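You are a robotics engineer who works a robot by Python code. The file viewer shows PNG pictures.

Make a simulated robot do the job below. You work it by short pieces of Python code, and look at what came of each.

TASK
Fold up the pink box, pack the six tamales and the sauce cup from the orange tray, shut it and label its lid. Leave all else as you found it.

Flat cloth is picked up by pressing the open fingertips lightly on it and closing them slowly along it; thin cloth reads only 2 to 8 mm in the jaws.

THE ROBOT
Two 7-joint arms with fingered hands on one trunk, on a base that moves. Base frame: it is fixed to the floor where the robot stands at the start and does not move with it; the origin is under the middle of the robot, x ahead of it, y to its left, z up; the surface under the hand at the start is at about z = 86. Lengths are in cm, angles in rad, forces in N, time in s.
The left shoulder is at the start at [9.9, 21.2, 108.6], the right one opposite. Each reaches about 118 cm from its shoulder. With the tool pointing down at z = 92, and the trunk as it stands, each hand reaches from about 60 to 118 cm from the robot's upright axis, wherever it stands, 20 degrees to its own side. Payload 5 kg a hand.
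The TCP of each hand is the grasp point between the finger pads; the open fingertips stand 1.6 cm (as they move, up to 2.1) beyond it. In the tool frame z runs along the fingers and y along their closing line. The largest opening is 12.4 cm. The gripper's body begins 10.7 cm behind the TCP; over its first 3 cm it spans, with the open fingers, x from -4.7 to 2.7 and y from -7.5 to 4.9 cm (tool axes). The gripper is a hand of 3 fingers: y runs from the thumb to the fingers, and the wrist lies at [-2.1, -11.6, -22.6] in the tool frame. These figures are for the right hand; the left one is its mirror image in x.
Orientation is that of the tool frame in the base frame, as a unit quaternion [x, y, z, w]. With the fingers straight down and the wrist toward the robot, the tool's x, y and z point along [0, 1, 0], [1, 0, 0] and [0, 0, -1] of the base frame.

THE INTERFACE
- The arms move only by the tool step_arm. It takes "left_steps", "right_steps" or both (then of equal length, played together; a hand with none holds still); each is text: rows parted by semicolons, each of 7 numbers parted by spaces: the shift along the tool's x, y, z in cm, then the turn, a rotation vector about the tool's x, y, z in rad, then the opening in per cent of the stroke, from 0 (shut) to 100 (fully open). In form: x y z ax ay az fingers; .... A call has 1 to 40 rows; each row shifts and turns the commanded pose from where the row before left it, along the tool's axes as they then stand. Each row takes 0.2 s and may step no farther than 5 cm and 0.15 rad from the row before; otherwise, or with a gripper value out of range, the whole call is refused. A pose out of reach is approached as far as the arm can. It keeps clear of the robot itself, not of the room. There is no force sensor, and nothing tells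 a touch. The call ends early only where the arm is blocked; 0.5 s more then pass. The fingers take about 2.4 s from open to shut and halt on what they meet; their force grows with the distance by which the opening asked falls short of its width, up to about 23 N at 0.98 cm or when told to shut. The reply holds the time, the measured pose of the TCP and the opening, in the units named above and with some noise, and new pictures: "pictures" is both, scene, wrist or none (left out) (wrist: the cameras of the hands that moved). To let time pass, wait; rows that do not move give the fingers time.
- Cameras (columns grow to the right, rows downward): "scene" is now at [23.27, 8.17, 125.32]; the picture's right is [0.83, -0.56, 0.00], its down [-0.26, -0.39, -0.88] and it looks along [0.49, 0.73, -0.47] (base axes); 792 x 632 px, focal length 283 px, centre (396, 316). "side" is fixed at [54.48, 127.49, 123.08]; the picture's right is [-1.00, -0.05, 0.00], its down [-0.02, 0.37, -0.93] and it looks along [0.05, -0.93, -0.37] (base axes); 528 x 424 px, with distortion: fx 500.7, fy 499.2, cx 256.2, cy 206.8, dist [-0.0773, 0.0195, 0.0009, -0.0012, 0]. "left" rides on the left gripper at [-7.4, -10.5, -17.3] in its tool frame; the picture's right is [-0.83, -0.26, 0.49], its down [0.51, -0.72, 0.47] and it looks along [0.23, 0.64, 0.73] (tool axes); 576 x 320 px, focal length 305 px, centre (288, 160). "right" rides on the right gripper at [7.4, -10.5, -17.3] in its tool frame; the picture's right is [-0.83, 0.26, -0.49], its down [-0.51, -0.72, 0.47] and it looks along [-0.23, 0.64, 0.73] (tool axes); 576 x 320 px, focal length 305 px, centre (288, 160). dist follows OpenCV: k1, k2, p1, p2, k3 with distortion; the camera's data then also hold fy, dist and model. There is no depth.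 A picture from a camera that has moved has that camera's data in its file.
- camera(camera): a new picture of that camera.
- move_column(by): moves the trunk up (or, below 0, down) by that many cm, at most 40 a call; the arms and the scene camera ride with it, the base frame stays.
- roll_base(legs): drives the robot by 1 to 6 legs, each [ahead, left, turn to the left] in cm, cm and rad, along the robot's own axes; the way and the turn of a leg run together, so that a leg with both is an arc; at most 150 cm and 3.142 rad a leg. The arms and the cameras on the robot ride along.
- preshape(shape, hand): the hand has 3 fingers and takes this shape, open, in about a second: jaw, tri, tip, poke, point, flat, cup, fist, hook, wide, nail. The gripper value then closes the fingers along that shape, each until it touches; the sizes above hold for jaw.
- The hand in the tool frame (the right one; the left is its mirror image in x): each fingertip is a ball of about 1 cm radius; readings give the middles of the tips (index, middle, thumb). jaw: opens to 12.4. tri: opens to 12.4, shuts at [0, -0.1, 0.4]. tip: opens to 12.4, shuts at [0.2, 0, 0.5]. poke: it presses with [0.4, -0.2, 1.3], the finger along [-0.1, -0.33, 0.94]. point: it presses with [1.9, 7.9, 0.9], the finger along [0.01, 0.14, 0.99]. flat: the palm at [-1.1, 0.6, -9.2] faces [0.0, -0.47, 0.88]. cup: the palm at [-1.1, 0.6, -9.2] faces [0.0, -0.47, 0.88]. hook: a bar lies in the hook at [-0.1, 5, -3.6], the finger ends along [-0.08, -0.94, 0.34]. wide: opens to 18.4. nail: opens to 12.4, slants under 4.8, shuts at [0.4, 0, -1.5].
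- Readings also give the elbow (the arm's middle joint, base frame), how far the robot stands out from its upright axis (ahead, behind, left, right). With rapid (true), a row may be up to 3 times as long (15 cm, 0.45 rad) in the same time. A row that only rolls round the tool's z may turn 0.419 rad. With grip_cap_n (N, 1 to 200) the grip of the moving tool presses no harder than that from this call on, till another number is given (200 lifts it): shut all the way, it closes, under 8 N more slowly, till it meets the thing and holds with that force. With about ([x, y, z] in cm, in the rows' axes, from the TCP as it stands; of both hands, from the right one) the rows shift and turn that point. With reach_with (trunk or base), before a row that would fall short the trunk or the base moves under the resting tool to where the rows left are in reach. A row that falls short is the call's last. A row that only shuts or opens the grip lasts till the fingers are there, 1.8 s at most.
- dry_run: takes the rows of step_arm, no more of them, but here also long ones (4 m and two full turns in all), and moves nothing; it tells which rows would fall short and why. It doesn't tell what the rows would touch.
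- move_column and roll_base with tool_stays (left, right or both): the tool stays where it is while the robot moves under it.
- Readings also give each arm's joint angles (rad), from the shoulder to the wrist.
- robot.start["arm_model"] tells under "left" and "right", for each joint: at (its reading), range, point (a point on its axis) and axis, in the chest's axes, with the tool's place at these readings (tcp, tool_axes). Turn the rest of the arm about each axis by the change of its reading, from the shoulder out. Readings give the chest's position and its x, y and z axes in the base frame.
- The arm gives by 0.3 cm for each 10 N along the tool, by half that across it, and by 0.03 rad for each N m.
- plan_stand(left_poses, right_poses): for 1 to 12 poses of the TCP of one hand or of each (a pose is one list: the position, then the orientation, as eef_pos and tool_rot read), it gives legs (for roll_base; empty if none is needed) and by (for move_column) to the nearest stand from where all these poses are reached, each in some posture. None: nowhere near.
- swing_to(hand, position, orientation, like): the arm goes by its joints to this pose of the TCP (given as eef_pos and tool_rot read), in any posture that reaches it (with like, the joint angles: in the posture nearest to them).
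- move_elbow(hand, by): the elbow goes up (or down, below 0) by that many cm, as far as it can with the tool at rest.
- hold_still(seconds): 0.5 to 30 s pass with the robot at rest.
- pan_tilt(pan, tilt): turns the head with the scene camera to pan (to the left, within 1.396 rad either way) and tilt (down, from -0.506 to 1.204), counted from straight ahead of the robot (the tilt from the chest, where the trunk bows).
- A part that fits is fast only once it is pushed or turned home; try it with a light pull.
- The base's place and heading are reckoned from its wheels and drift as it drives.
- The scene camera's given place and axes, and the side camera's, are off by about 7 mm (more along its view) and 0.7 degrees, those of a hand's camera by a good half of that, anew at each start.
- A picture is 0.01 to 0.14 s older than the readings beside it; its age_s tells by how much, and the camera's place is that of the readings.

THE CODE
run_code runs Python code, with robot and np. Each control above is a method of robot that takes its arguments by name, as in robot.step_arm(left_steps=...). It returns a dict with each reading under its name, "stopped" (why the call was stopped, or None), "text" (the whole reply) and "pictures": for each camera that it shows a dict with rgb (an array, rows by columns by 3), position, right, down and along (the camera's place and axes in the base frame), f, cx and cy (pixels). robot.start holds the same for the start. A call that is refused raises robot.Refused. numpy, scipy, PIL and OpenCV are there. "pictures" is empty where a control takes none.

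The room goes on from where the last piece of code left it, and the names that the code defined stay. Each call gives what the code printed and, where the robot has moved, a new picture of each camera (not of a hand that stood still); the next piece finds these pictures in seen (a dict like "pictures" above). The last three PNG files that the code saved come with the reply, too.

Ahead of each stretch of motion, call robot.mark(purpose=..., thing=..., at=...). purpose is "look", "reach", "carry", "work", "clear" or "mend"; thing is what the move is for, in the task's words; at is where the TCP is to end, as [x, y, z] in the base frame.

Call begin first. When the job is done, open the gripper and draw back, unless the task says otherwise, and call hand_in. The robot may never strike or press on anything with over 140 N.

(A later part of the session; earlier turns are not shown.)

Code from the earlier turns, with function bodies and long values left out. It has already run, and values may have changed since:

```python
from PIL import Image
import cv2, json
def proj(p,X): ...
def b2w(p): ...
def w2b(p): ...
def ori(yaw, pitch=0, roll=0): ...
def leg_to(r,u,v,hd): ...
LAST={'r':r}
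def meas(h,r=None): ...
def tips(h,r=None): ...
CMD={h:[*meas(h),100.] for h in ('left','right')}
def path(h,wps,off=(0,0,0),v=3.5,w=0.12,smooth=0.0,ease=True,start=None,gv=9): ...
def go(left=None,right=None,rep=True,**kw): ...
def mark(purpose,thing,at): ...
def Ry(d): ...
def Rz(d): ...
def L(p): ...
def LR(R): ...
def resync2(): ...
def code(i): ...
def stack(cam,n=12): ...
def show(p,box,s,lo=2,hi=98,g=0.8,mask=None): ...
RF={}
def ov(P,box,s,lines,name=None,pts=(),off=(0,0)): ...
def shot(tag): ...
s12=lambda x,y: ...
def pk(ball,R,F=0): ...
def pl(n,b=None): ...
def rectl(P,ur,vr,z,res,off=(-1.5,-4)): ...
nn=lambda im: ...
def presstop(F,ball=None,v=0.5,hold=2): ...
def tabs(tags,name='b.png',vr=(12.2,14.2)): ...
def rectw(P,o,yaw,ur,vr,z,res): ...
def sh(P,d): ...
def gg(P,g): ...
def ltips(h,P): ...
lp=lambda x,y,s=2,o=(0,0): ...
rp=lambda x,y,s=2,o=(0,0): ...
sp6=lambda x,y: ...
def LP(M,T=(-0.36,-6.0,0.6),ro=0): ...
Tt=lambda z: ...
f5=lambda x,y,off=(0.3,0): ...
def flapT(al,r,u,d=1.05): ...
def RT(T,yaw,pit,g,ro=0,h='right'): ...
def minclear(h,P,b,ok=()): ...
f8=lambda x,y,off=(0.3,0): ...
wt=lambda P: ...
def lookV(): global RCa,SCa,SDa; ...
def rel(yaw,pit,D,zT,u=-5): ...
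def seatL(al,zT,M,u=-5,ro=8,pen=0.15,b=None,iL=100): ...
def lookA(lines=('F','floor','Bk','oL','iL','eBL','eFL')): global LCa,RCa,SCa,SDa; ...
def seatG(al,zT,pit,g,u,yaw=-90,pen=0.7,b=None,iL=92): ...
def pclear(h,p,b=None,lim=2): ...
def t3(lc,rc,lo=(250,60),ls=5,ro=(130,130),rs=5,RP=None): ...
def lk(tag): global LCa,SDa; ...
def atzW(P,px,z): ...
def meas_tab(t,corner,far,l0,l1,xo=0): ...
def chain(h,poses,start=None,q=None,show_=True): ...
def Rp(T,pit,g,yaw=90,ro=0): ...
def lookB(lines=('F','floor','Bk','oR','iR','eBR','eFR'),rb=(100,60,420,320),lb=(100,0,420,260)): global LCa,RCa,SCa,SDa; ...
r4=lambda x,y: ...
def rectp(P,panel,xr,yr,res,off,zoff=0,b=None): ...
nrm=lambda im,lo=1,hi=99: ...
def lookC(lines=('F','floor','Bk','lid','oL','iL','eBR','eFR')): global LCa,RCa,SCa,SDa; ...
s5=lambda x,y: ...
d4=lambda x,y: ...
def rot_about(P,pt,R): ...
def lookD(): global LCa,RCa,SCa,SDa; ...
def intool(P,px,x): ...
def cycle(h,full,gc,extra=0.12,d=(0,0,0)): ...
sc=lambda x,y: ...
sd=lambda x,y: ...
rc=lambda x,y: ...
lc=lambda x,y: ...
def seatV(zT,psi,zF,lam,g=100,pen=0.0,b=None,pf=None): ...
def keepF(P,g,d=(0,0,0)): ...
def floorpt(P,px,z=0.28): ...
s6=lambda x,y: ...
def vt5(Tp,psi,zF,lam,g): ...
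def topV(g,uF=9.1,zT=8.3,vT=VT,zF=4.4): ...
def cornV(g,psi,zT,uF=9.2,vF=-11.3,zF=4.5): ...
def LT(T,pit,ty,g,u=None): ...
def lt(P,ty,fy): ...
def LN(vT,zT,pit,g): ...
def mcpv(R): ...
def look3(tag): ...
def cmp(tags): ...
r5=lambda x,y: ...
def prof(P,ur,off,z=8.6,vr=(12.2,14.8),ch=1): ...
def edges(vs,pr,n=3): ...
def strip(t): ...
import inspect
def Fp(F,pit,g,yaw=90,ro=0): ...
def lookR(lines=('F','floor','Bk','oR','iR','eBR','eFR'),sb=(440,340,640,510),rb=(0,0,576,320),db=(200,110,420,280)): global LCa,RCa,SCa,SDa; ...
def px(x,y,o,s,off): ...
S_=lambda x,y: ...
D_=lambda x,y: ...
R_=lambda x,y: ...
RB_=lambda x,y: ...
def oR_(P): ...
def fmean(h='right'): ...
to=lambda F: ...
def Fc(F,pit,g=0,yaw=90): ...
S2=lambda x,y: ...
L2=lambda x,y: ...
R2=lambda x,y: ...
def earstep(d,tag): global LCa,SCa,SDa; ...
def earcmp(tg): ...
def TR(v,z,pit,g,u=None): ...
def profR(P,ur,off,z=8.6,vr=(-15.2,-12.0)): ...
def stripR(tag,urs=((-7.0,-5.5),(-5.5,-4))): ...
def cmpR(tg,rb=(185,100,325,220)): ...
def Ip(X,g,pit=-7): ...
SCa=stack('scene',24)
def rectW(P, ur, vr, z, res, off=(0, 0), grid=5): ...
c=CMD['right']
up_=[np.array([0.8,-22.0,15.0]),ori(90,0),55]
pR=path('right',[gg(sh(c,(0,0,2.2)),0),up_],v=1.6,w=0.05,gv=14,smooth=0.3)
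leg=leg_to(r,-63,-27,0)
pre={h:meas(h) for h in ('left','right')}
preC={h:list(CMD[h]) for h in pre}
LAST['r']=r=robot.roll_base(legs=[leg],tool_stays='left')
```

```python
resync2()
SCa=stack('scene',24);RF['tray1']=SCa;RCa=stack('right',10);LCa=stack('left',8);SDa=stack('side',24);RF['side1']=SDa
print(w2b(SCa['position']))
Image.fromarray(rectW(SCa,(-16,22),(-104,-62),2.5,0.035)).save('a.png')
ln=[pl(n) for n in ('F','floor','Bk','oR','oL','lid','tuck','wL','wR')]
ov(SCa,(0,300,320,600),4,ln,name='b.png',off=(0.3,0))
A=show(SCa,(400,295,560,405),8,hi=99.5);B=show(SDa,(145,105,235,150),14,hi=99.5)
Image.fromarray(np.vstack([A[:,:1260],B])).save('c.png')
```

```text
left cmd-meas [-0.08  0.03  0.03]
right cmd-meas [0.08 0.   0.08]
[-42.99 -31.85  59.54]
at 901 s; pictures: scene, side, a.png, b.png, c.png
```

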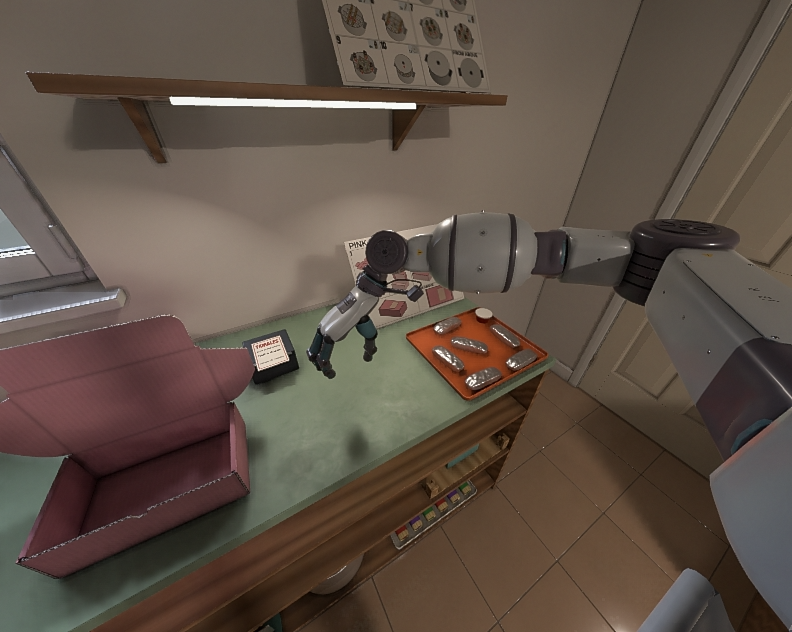

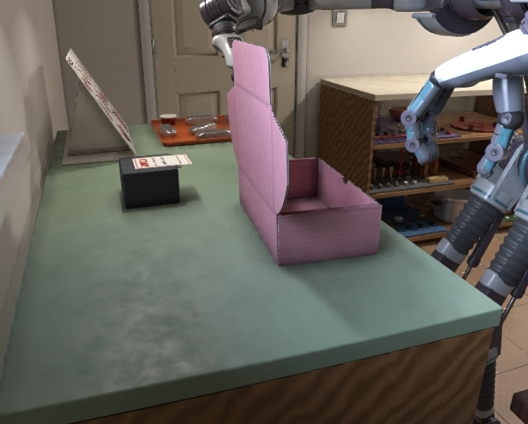

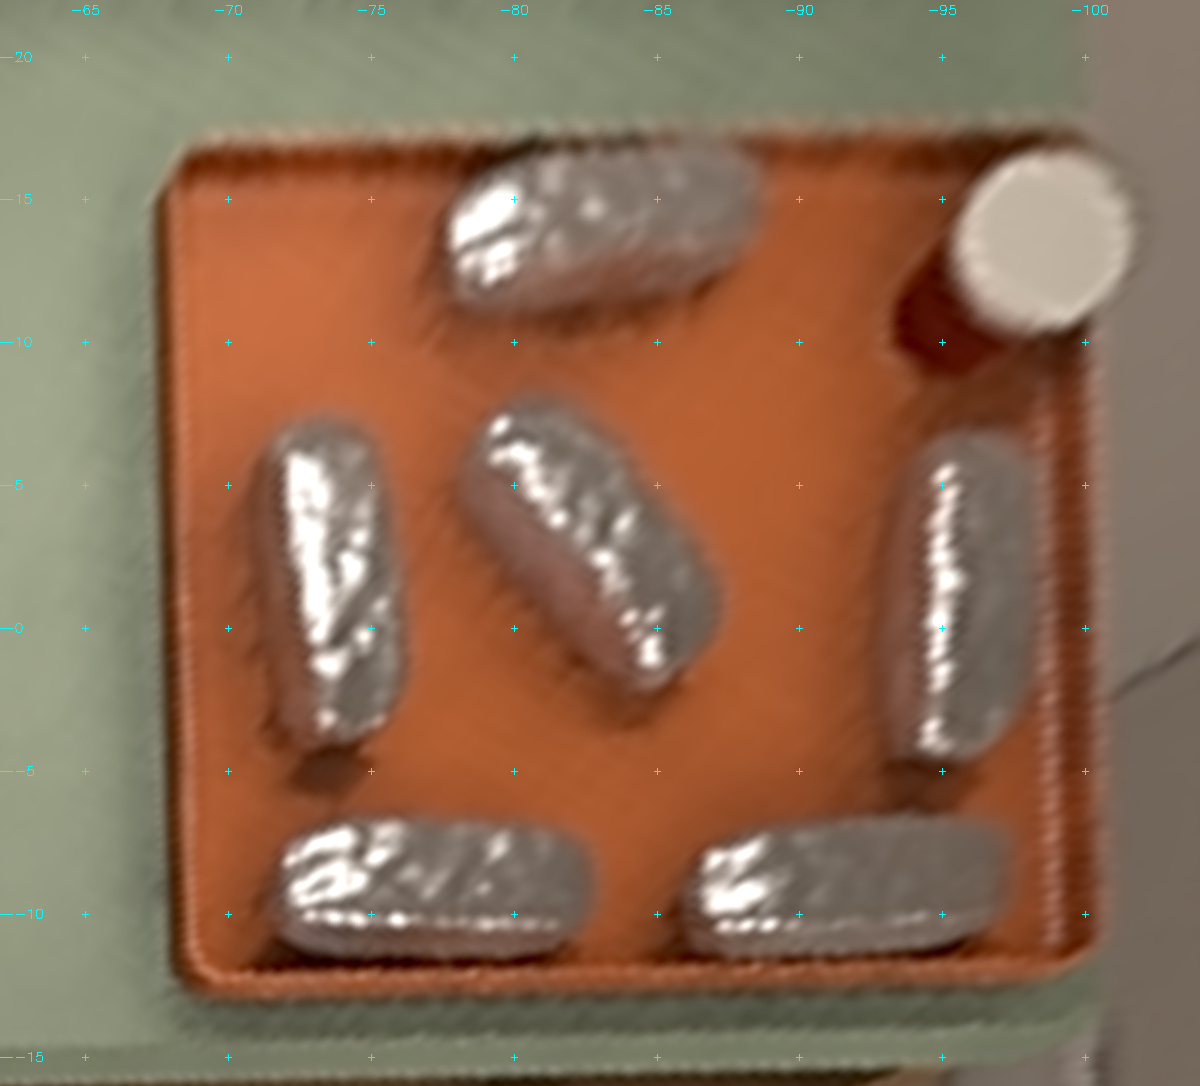

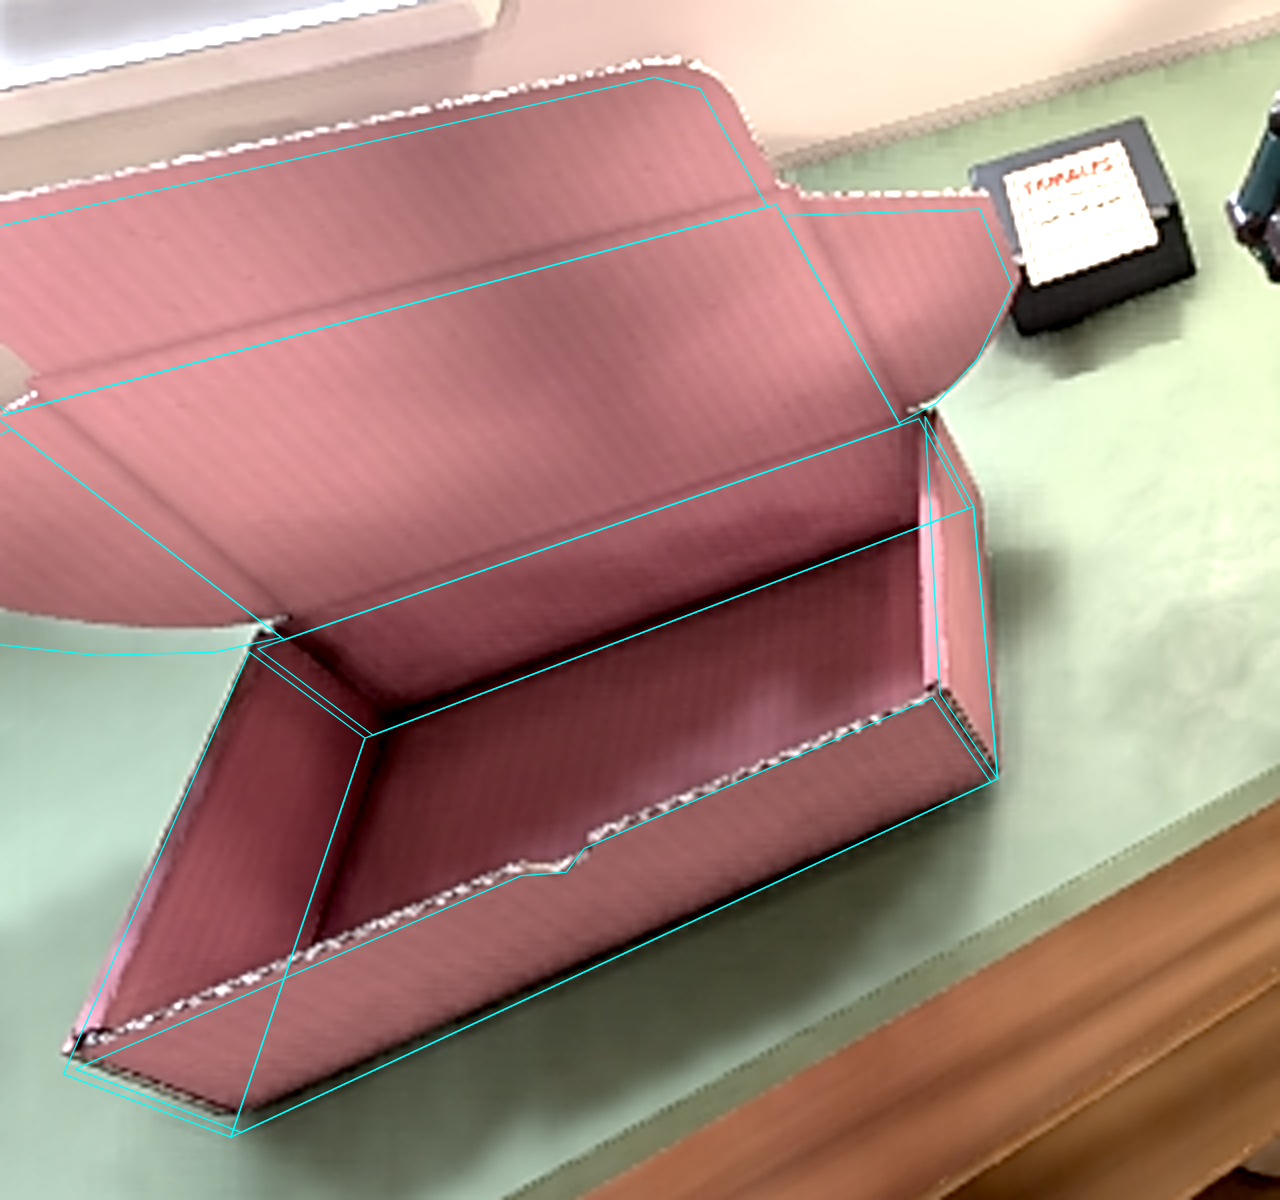

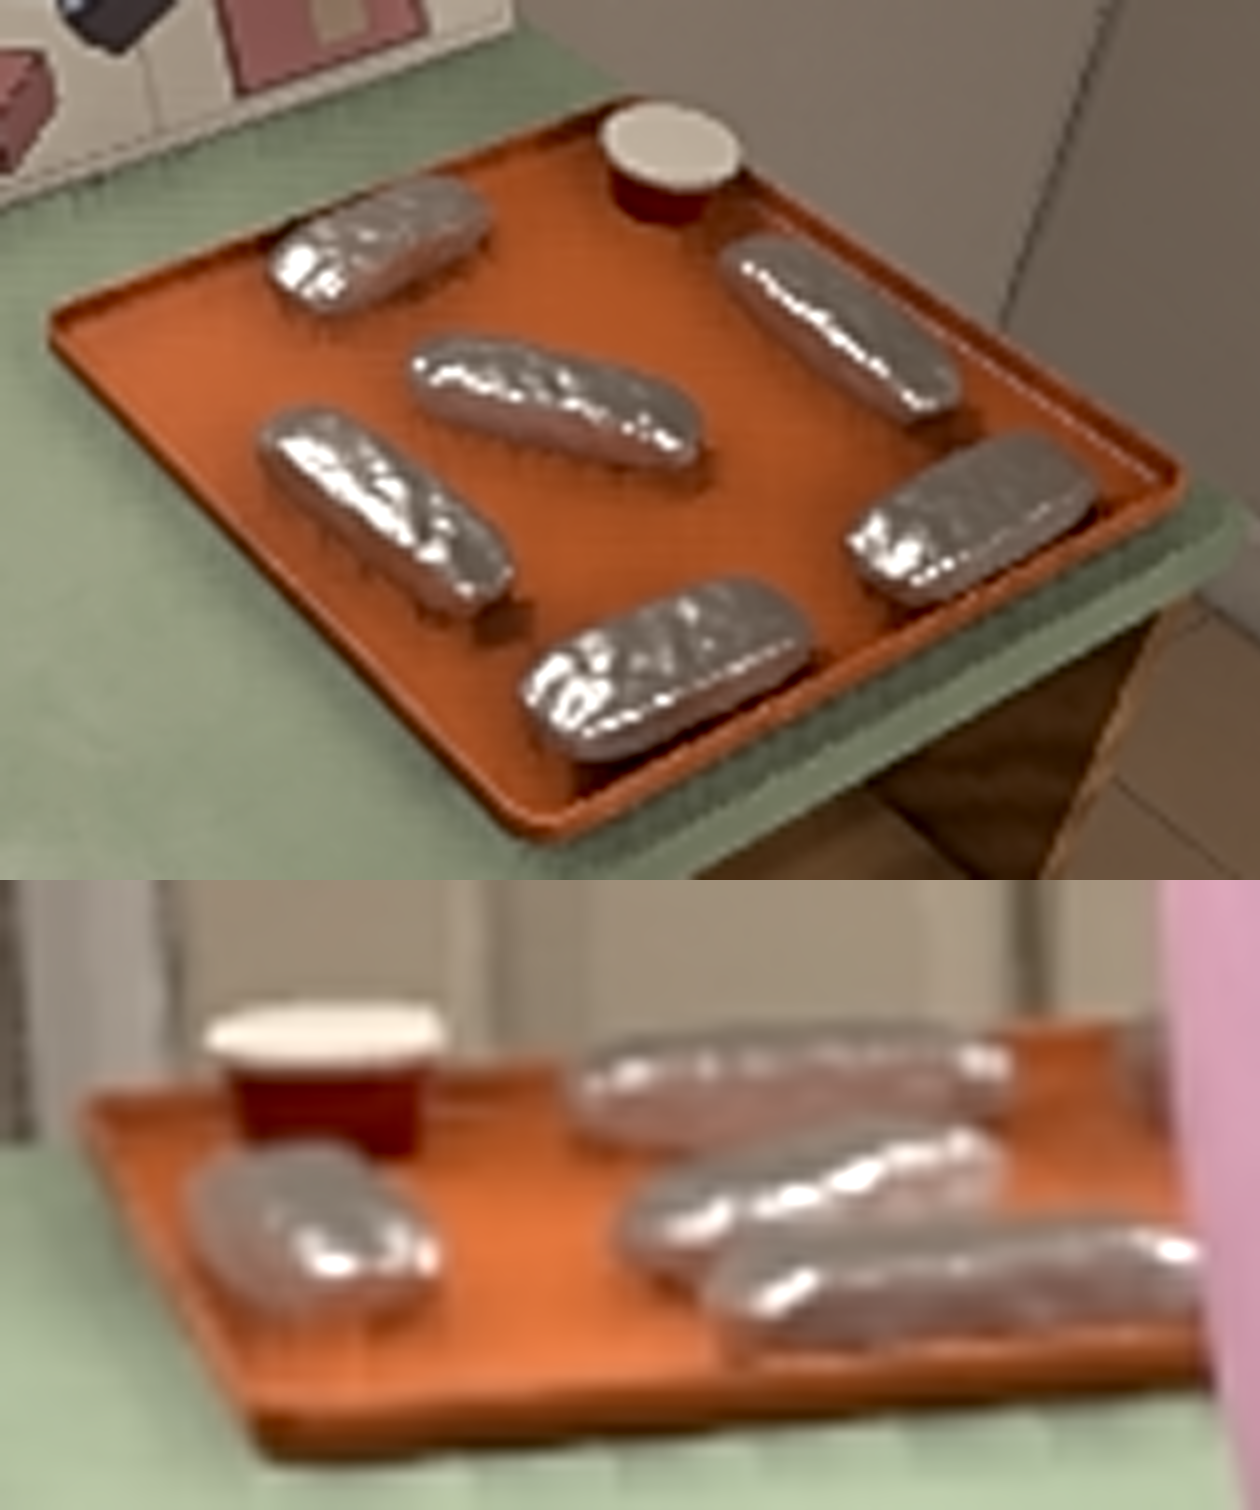

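```python
cam_=w2b(SCa['position'])
def low(p,z0=2.5,z1=1.75): return cam_[:2]+(np.array(p)-cam_[:2])*(cam_[2]-z1)/(cam_[2]-z0)
TAM={3:(low((1.6,-73.55)),3),4:(low((2.9,-82.7)),33),5:(low((1.1,-95.6)),-4),6:(low((14.0,-83.3)),-76),1:(low((-9.1,-77.2)),-91),2:(low((-9.0,-91.7)),-86)}
CUP=low((13.5,-98.5),2.5,4.1);print(TAM,CUP)
def G(xy,z,yaw,pit,g): return [np.array([xy[0],xy[1],z]),ori(yaw,pit),g]
def Bp(u,v,z,yaw,pit,g): return [L((u,v,z)),LR(ori(yaw,pit)),g]
seq=[('p3',G(TAM[3][0],2.2,93,0,49)),('up',G((0,-40),16,90,15,40)),('L out',Bp(0.6,8.3,3.5,90,35,40)),('up',G((0,-40),16,100,0,40)),
('p4',G(TAM[4][0],2.2,123,0,49)),('up',G((0,-40),16,90,-10,40)),('R out',Bp(0.6,-8.3,3.5,90,-28,40)),('up',G((0,-40),16,90,0,40)),
('p5',G(TAM[5][0],2.2,86,0,49)),('up',G((0,-40),16,90,0,40)),('L in',Bp(0.6,4.3,3,90,22,40)),('up',G((0,-40),16,45,0,40)),
('p1',G(TAM[1][0],2.2,0,-8,49)),('up',G((0,-40),16,45,0,40)),('R in',Bp(0.6,-4.3,3,90,-22,40)),('up',G((0,-40),16,45,0,40)),
('p2',G(TAM[2][0],2.2,4,-8,49)),('p6',G(TAM[6][0],2.2,14,0,49)),('cup',G(CUP,3,0,0,60)),('up',G((0,-40),16,10,0,40)),('cupin',Bp(0,0,3.2,0,0,60))]
for (k,_),o in zip(seq,chain('right',[p for _,p in seq])):
    if k!='up': print(k,float(o[0]),float(o[1]),o[2],o[3][1:])
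ln=[pl(n) for n in ('F','floor','Bk','oR','oL','lid','sR','sL')]
ov(RCa,(200,0,460,160),5,ln,name='a.png',off=(-1.5,-4));ov(LCa,(200,0,460,210),5,ln,name='b.png',off=(-9,-10));print()
```

```text
{3: (array([  2.19, -74.1 ]), 3), 4: (array([  3.5 , -83.37]), 33), 5: (array([  1.68, -96.44]), -4), 6: (array([ 14.75, -83.98]), -76), 1: (array([ -8.65, -77.8 ]), -91), 2: (array([ -8.55, -92.49]), -86)} [ 11.92 -96.63]
p3 0.67 0.0 [1.74, 1.2, -1.64, 1.42, -0.93, 1.23, 1.53] [[-37.0, -92.0, 38.0], [5.0, -86.0, 25.0]]
L out 0.64 0.0 [1.52, 0.31, -1.55, 1.52, -0.99, 0.36, 2.07] [[-15.0, -59.0, 23.0], [3.0, -20.0, 15.0]]
p4 0.37 0.0 [1.82, 1.04, -1.76, 1.05, -0.95, 1.64, 0.92] [[-31.0, -88.0, 38.0], [12.0, -92.0, 25.0]]
R out 0.06 0.0 [2.01, 0.17, -1.92, 1.55, -1.48, 1.07, 2.94] [[-9.0, -53.0, 44.0], [3.0, -13.0, 29.0]]
p5 0.52 0.0 [1.74, 1.17, -1.68, 0.86, -0.8, 1.48, 1.19] [[-36.0, -91.0, 37.0], [3.0, -108.0, 25.0]]
L in 0.48 0.0 [1.68, 0.33, -1.68, 1.58, -1.29, 0.42, 2.48] [[-13.0, -61.0, 29.0], [3.0, -20.0, 20.0]]
p1 0.0 0.0 [2.6, 1.62, -2.56, 2.06, 1.06, -0.83, 0.64] [[-56.0, -96.0, 40.0], [-17.0, -80.0, 26.0]]
R in 0.24 0.0 [2.13, 0.08, -2.09, 1.52, 1.85, -0.82, -0.25] [[-9.0, -49.0, 48.0], [3.0, -12.0, 28.0]]
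p2 0.11 0.0 [2.56, 1.71, -2.44, 1.77, 1.41, -0.81, 0.04] [[-59.0, -96.0, 38.0], [-17.0, -95.0, 26.0]]
p6 0.07 0.0 [2.2, 1.14, -2.32, 1.39, 1.94, -0.43, -0.22] [[-35.0, -91.0, 45.0], [4.0, -89.0, 25.0]]
cup 0.21 0.0 [2.24, 1.23, -2.36, 1.27, 1.93, -0.45, -0.13] [[-39.0, -93.0, 45.0], [0.0, -99.0, 26.0]]
cupin 0.28 0.0 [2.05, 0.04, -2.02, 1.77, 0.9, -1.31, 1.98] [[-9.0, -47.0, 45.0], [-11.0, -7.0, 26.0]]
at 901 s; pictures: a.png, b.png
```

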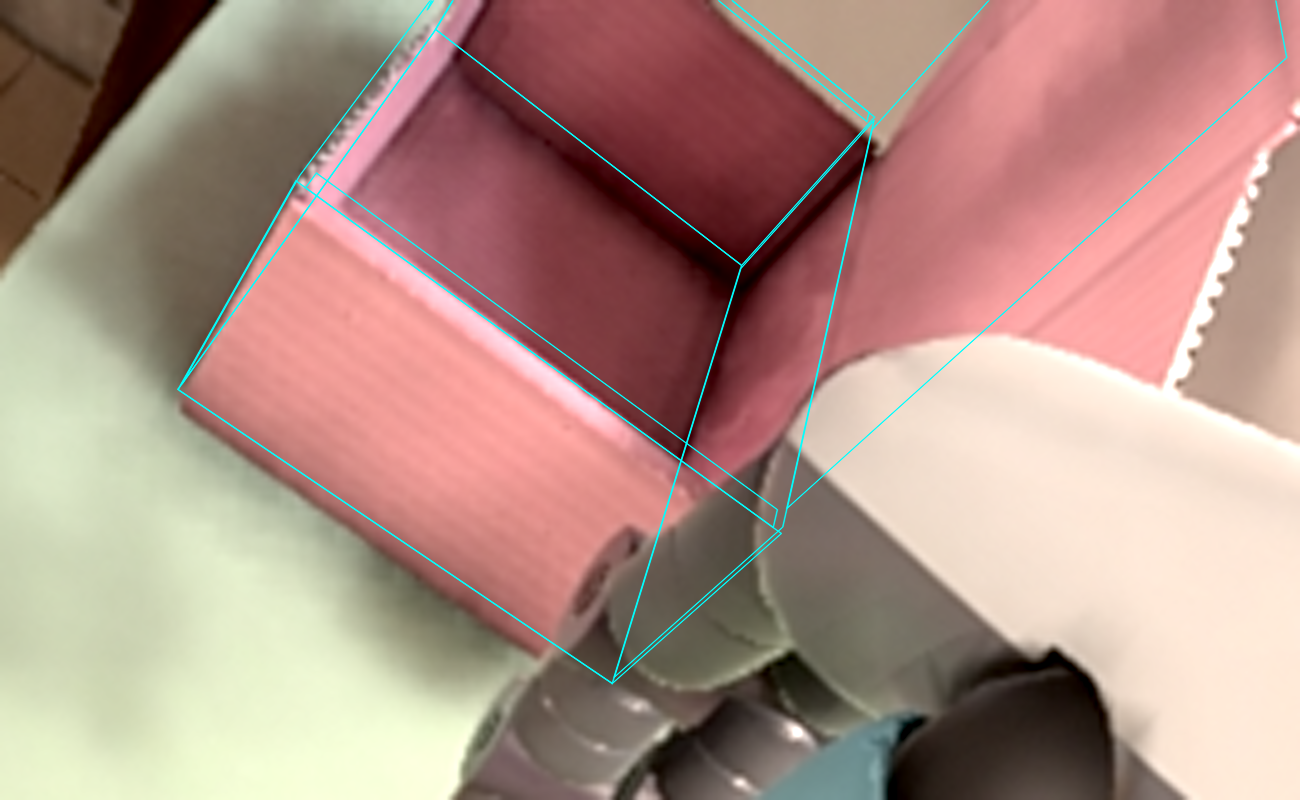

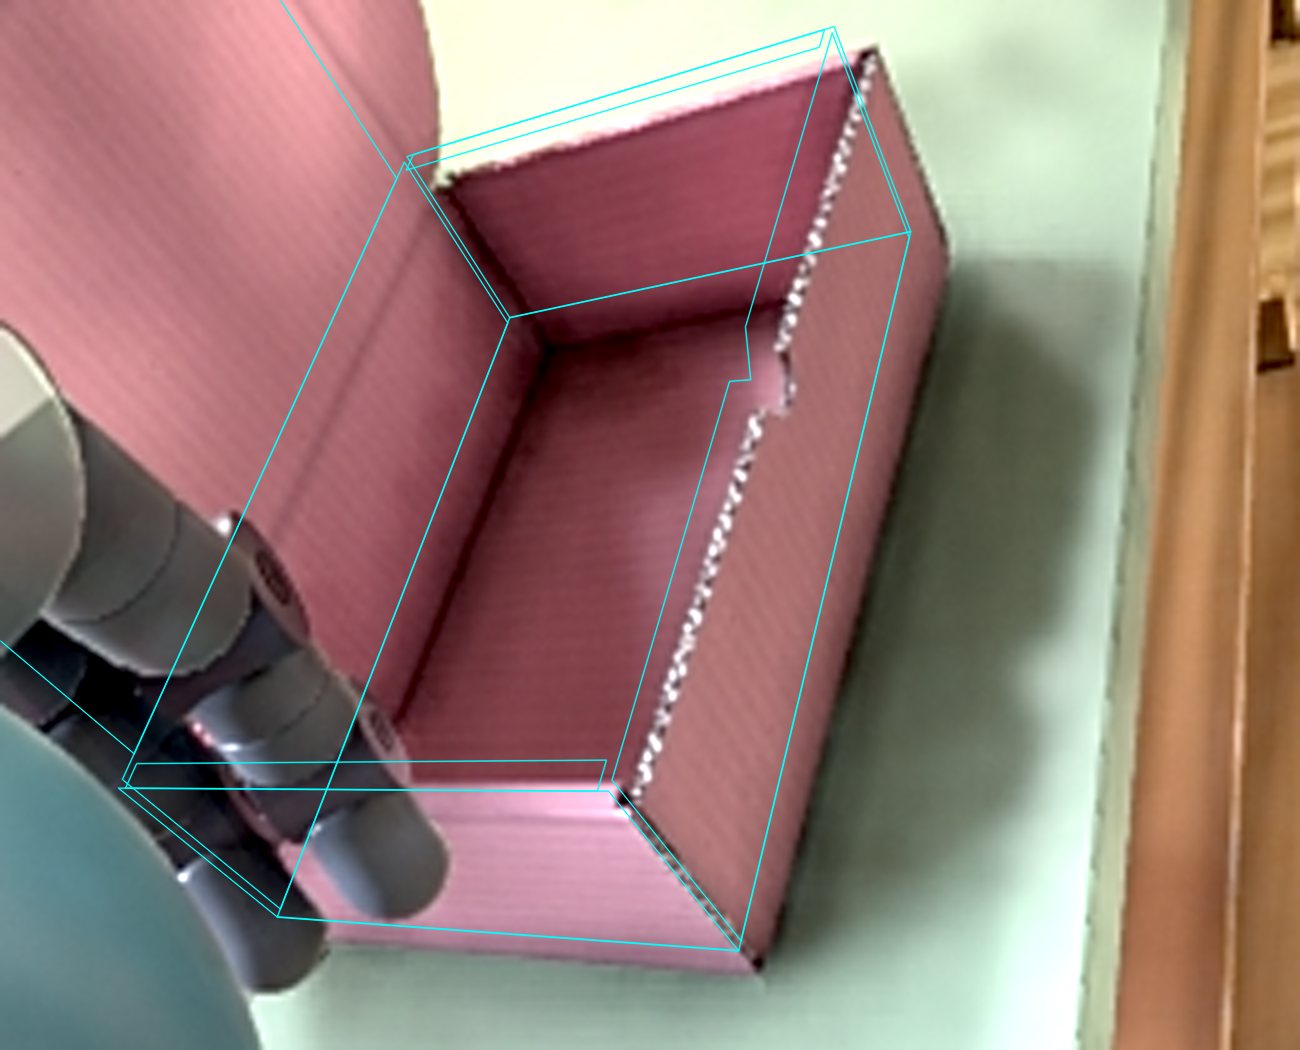

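```python
def tamline(c,ang,z=1.75,l=5.65,w=2.15):
    t=np.linspace(0,2*np.pi,60);x=l*np.sign(np.cos(t))*np.abs(np.cos(t))**0.5;y=w*np.sign(np.sin(t))*np.abs(np.sin(t))**0.75
    return np.c_[x,y,0*x]@Rz(ang).T+[c[0],c[1],z]
def rectT(P,c,z,half=9,res=0.02,off=(-1.5,-4),lines=(),pts=()):
    ur=(c[0]-half,c[0]+half);vr=(c[1]-half,c[1]+half);im=rectW(P,ur,vr,z,res,off,grid=2)
    f=lambda X:np.stack([(vr[1]-np.atleast_2d(X)[:,1])/res,(ur[1]-np.atleast_2d(X)[:,0])/res],1).astype(np.int32)
    for ln in lines: cv2.polylines(im,[f(ln)],False,(0,255,0),1,cv2.LINE_AA)
    for X in pts: cv2.circle(im,tuple(int(a) for a in f(X)[0]),int(1/res),(255,255,0),1,cv2.LINE_AA)
    return im
def looktam(k,z=1.75):
    global RCa,SCa
    RCa=stack('right',10);SCa=stack('scene',12);c,a=TAM[k];ln=[tamline(*TAM[j]) for j in TAM];tp=tips('right')
    Image.fromarray(np.hstack([rectT(RCa,c,z,res=0.025,lines=ln,pts=tp),rectT(SCa,c,z,res=0.025,off=(0.3,0),lines=ln,pts=tp)])).save('a.png')
    Image.fromarray(show(RCa,(0,0,576,320),2,hi=99.5)).save('b.png')
    print(LAST['r']['right_fingertips'],LAST['r']['right_gripper_width'],LAST['r']['time'])
H=G(TAM[3][0]+[-0.35,0],7.5,93,0,50)
pR=path('right',[[np.array([1.7,-70.0,12.5]),ori(93,0),50],H],v=4.2,smooth=0.8)
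print(len(pR));mark('reach','first tamale on the orange tray',G(TAM[3][0],2.2,93,0,50)[0])
go(right=pR,grip_cap_n=9)
looktam(3)
```

```text
10
right tcp [  1.94 -74.01   7.58] err [0.11 0.09 0.08] rot err [ 0.02  0.11 -0.11] w 6.25 elbow [-38. -92.  39.] q [ 1.83  1.23 -1.63  1.48 -0.94  1.29  1.6 ]
   tips [[0.98, -69.95, 7.03], [3.3, -69.79, 7.11], [2.14, -78.15, 7.26]]
[[0.76, 4.1, 0.55], [-1.57, 4.15, 0.47], [0.01, -4.15, 0.32]] 6.25 903.0
at 903 s; pictures: scene, right, side, a.png, b.png
```

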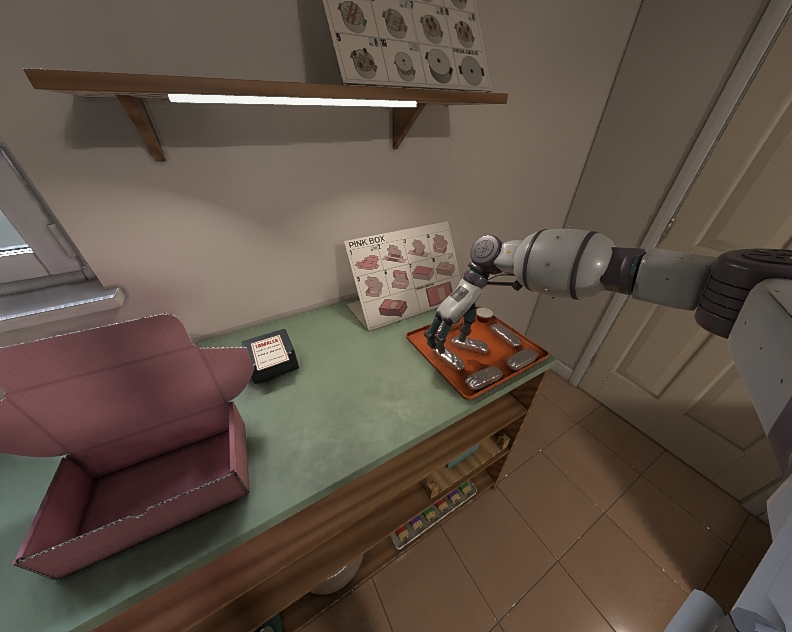

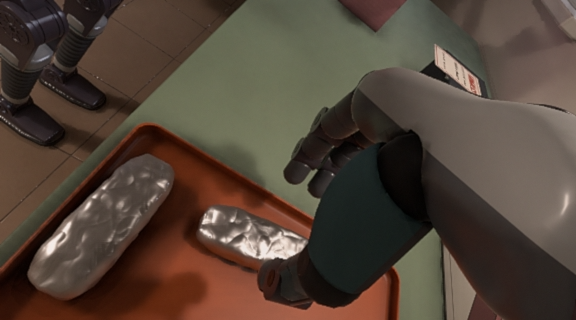

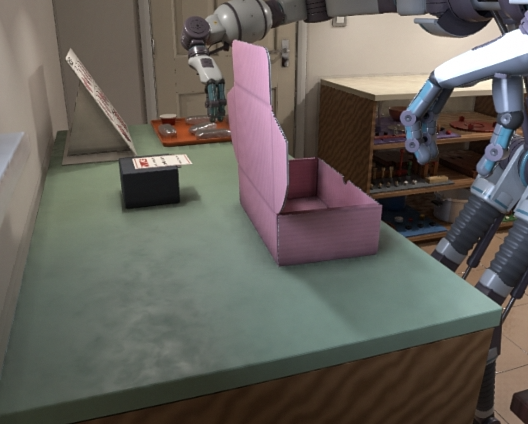

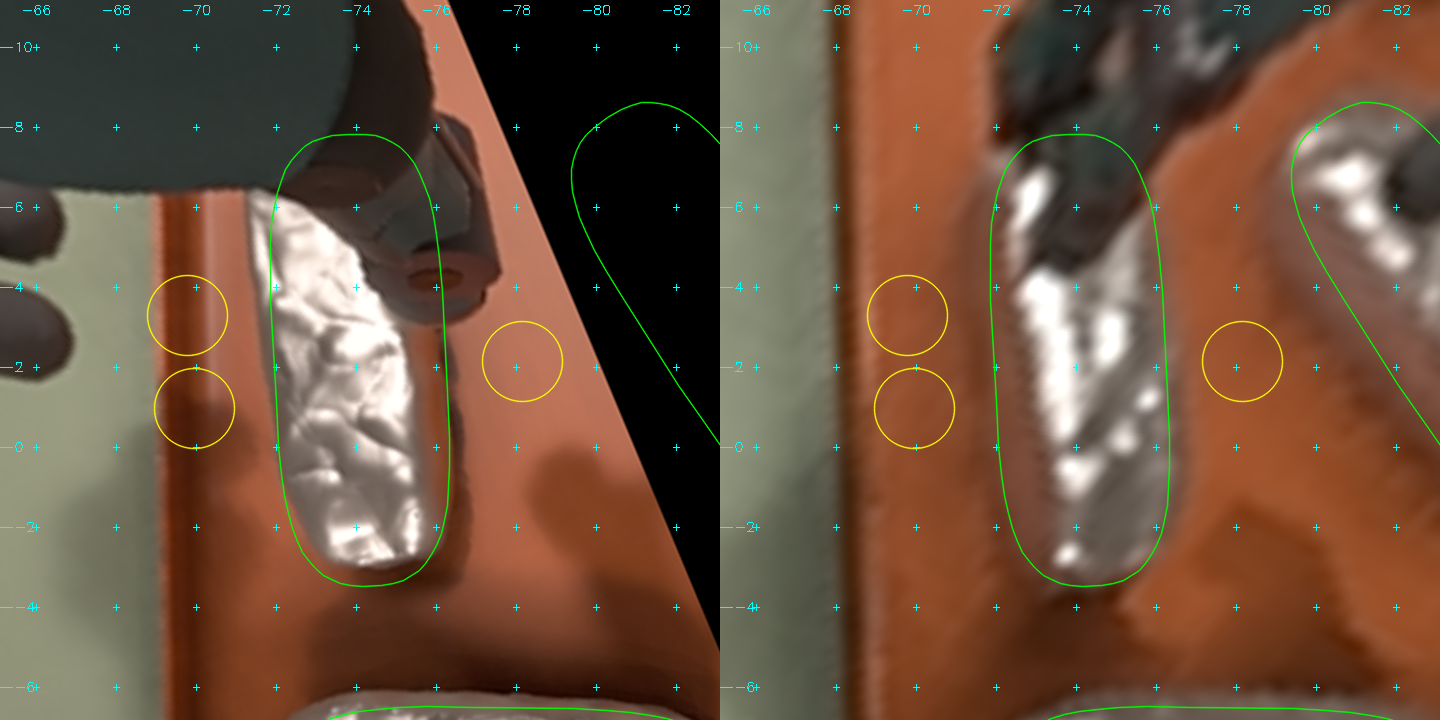

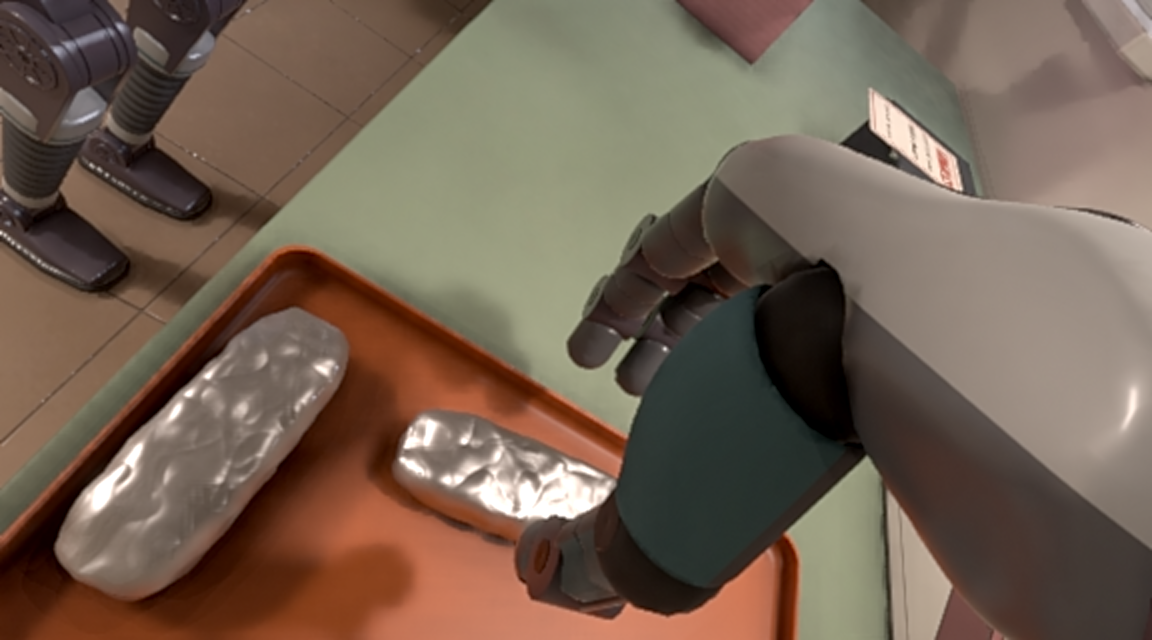

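```python
RF['hT3']=RCa
TAM[3]=(np.array([2.45,-73.8]),5)
def corr(P): return [P[0]-(meas('right')[0]-CMD['right'][0]),P[1],P[2]]
P=corr(G((2.25,-74.05),2.2,95,0,44))
pR=path('right',[[P[0]+[0,0,2.5],P[1],44],P],v=1.6,smooth=0.2)
go(right=pR,rep=False);print(tips('right').round(2).tolist())
mark('work','first tamale: grasp',P[0])
go(right=[gg(P,0)]);print(LAST['r']['right_fingertips'])
looktam(3)
```

```text
[[1.08, -70.8, 1.82], [3.53, -70.48, 1.87], [2.5, -78.1, 1.99]]
right tcp [  2.17 -74.18   2.15] err [ 0.02 -0.04  0.03] rot err [ 0.01  0.11 -0.13] w 3.74 elbow [-37. -92.  37.] q [ 1.75  1.2  -1.64  1.42 -0.94  1.26  1.51]
   tips [[1.14, -71.82, 1.64], [3.48, -71.34, 1.71], [2.4, -77.12, 1.81]]
[[0.82, 2.44, 0.51], [-1.55, 2.72, 0.44], [0.02, -2.95, 0.34]]
[[0.82, 2.44, 0.51], [-1.55, 2.72, 0.44], [0.02, -2.95, 0.34]] 3.74 906.1
at 906 s; pictures: scene, right, side, a.png, b.png
```

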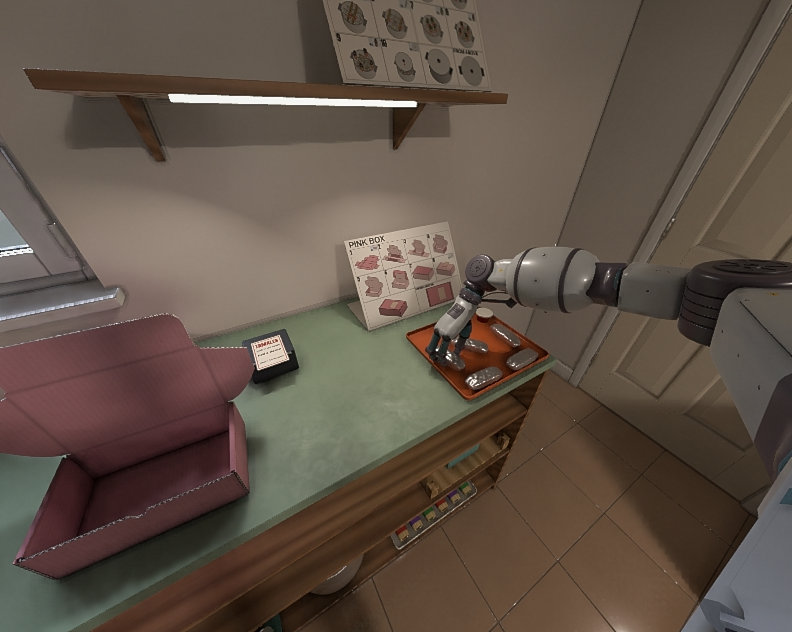

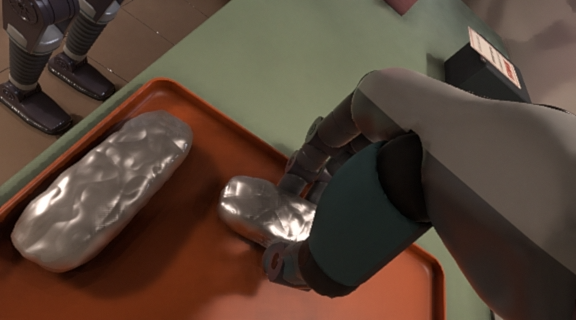

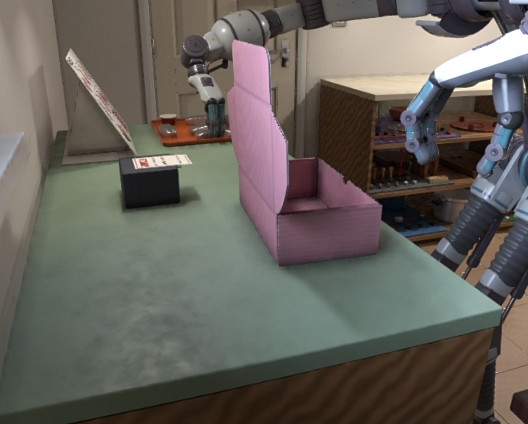

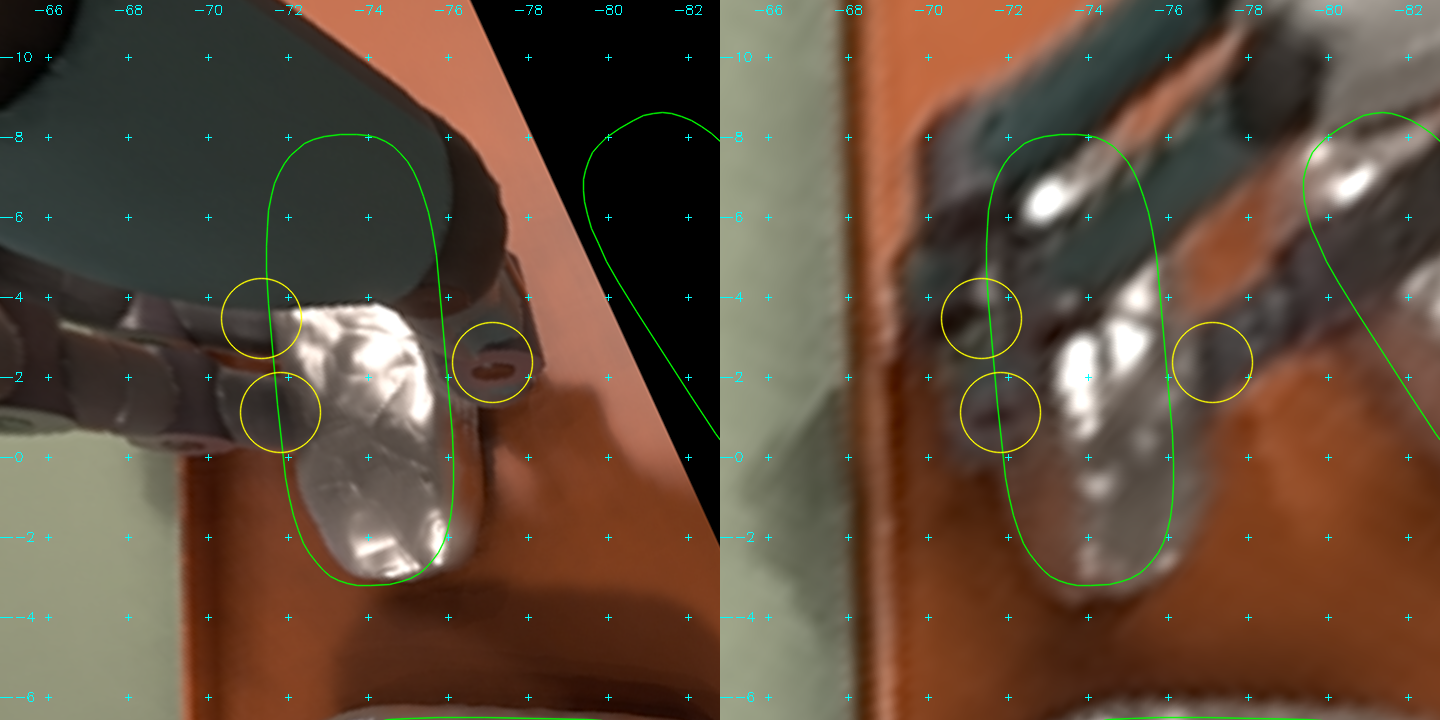

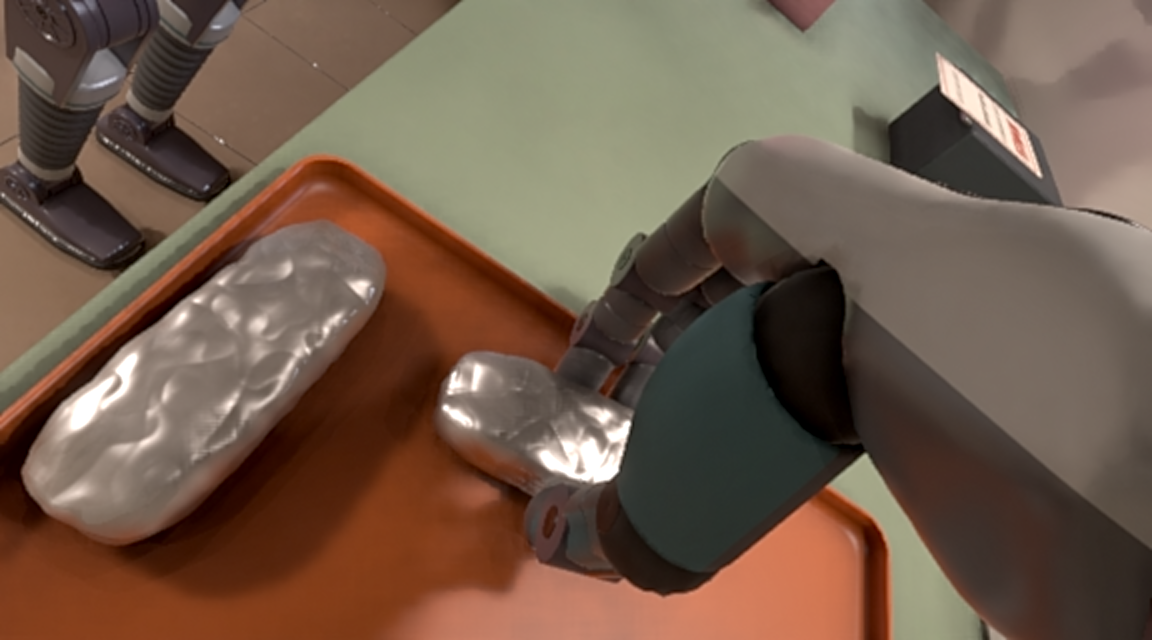

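```python
print(LAST['r']['text'])
SC=stack('scene',8);LC=stack('left',6);RC=stack('right',6);SD=stack('side',6)
Image.fromarray(show(SC,(0,0,792,632),1.5,hi=99.5)).save('a.png')
Image.fromarray(np.vstack([show(LC,(0,0,576,320),1.6,hi=99.5),show(RC,(0,0,576,320),1.6,hi=99.5)])).save('b.png')
Image.fromarray(show(SD,(0,0,528,424),2,hi=99.5)).save('c.png')
```

```text
time: 906.1
left_eef_pos: [32.16, 62.62, 104.92]
left_tool_rot: [0.892, 0.45, 0.019, 0.039]
left_gripper_width: 5.56
left_shape: jaw
left_fingertips: [[-0.81, 3.73, 0.44], [1.53, 3.82, 0.49], [-0.04, -3.76, 0.33]]
left_joint angles: [1.084, 1.796, -0.86, 2.035, 2.251, -0.822, -0.96]
left_elbow: [-20.3, 67.89, 135.94]
right_eef_pos: [75.34, -21.52, 88.15]
right_tool_rot: [-0.206, 0.979, 0.0, -0.001]
right_gripper_width: 3.74
right_shape: jaw
right_fingertips: [[0.82, 2.44, 0.51], [-1.55, 2.72, 0.44], [0.02, -2.95, 0.34]]
right_joint angles: [1.751, 1.196, -1.637, 1.422, -0.937, 1.258, 1.511]
right_elbow: [44.29, -50.68, 123.16]
right joints allow a turn about the tool's z of: [1.047, -4.887]
trunk travel left (down, up): [-47.6, 8.8]
robot x, y, heading: [-1.13, 1.91, 0.328]
stands out: [73.1, 26.0, 76.3, 73.7]
chest position: [2.77, 3.2, 129.06]
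chest axes: [[0.8713, 0.2929, -0.3937], [-0.3187, 0.9479, 0.0], [0.3731, 0.1255, 0.9193]]
head pan, tilt: [-0.501, 0.621]
at 906 s; pictures: a.png, b.png, c.png
```

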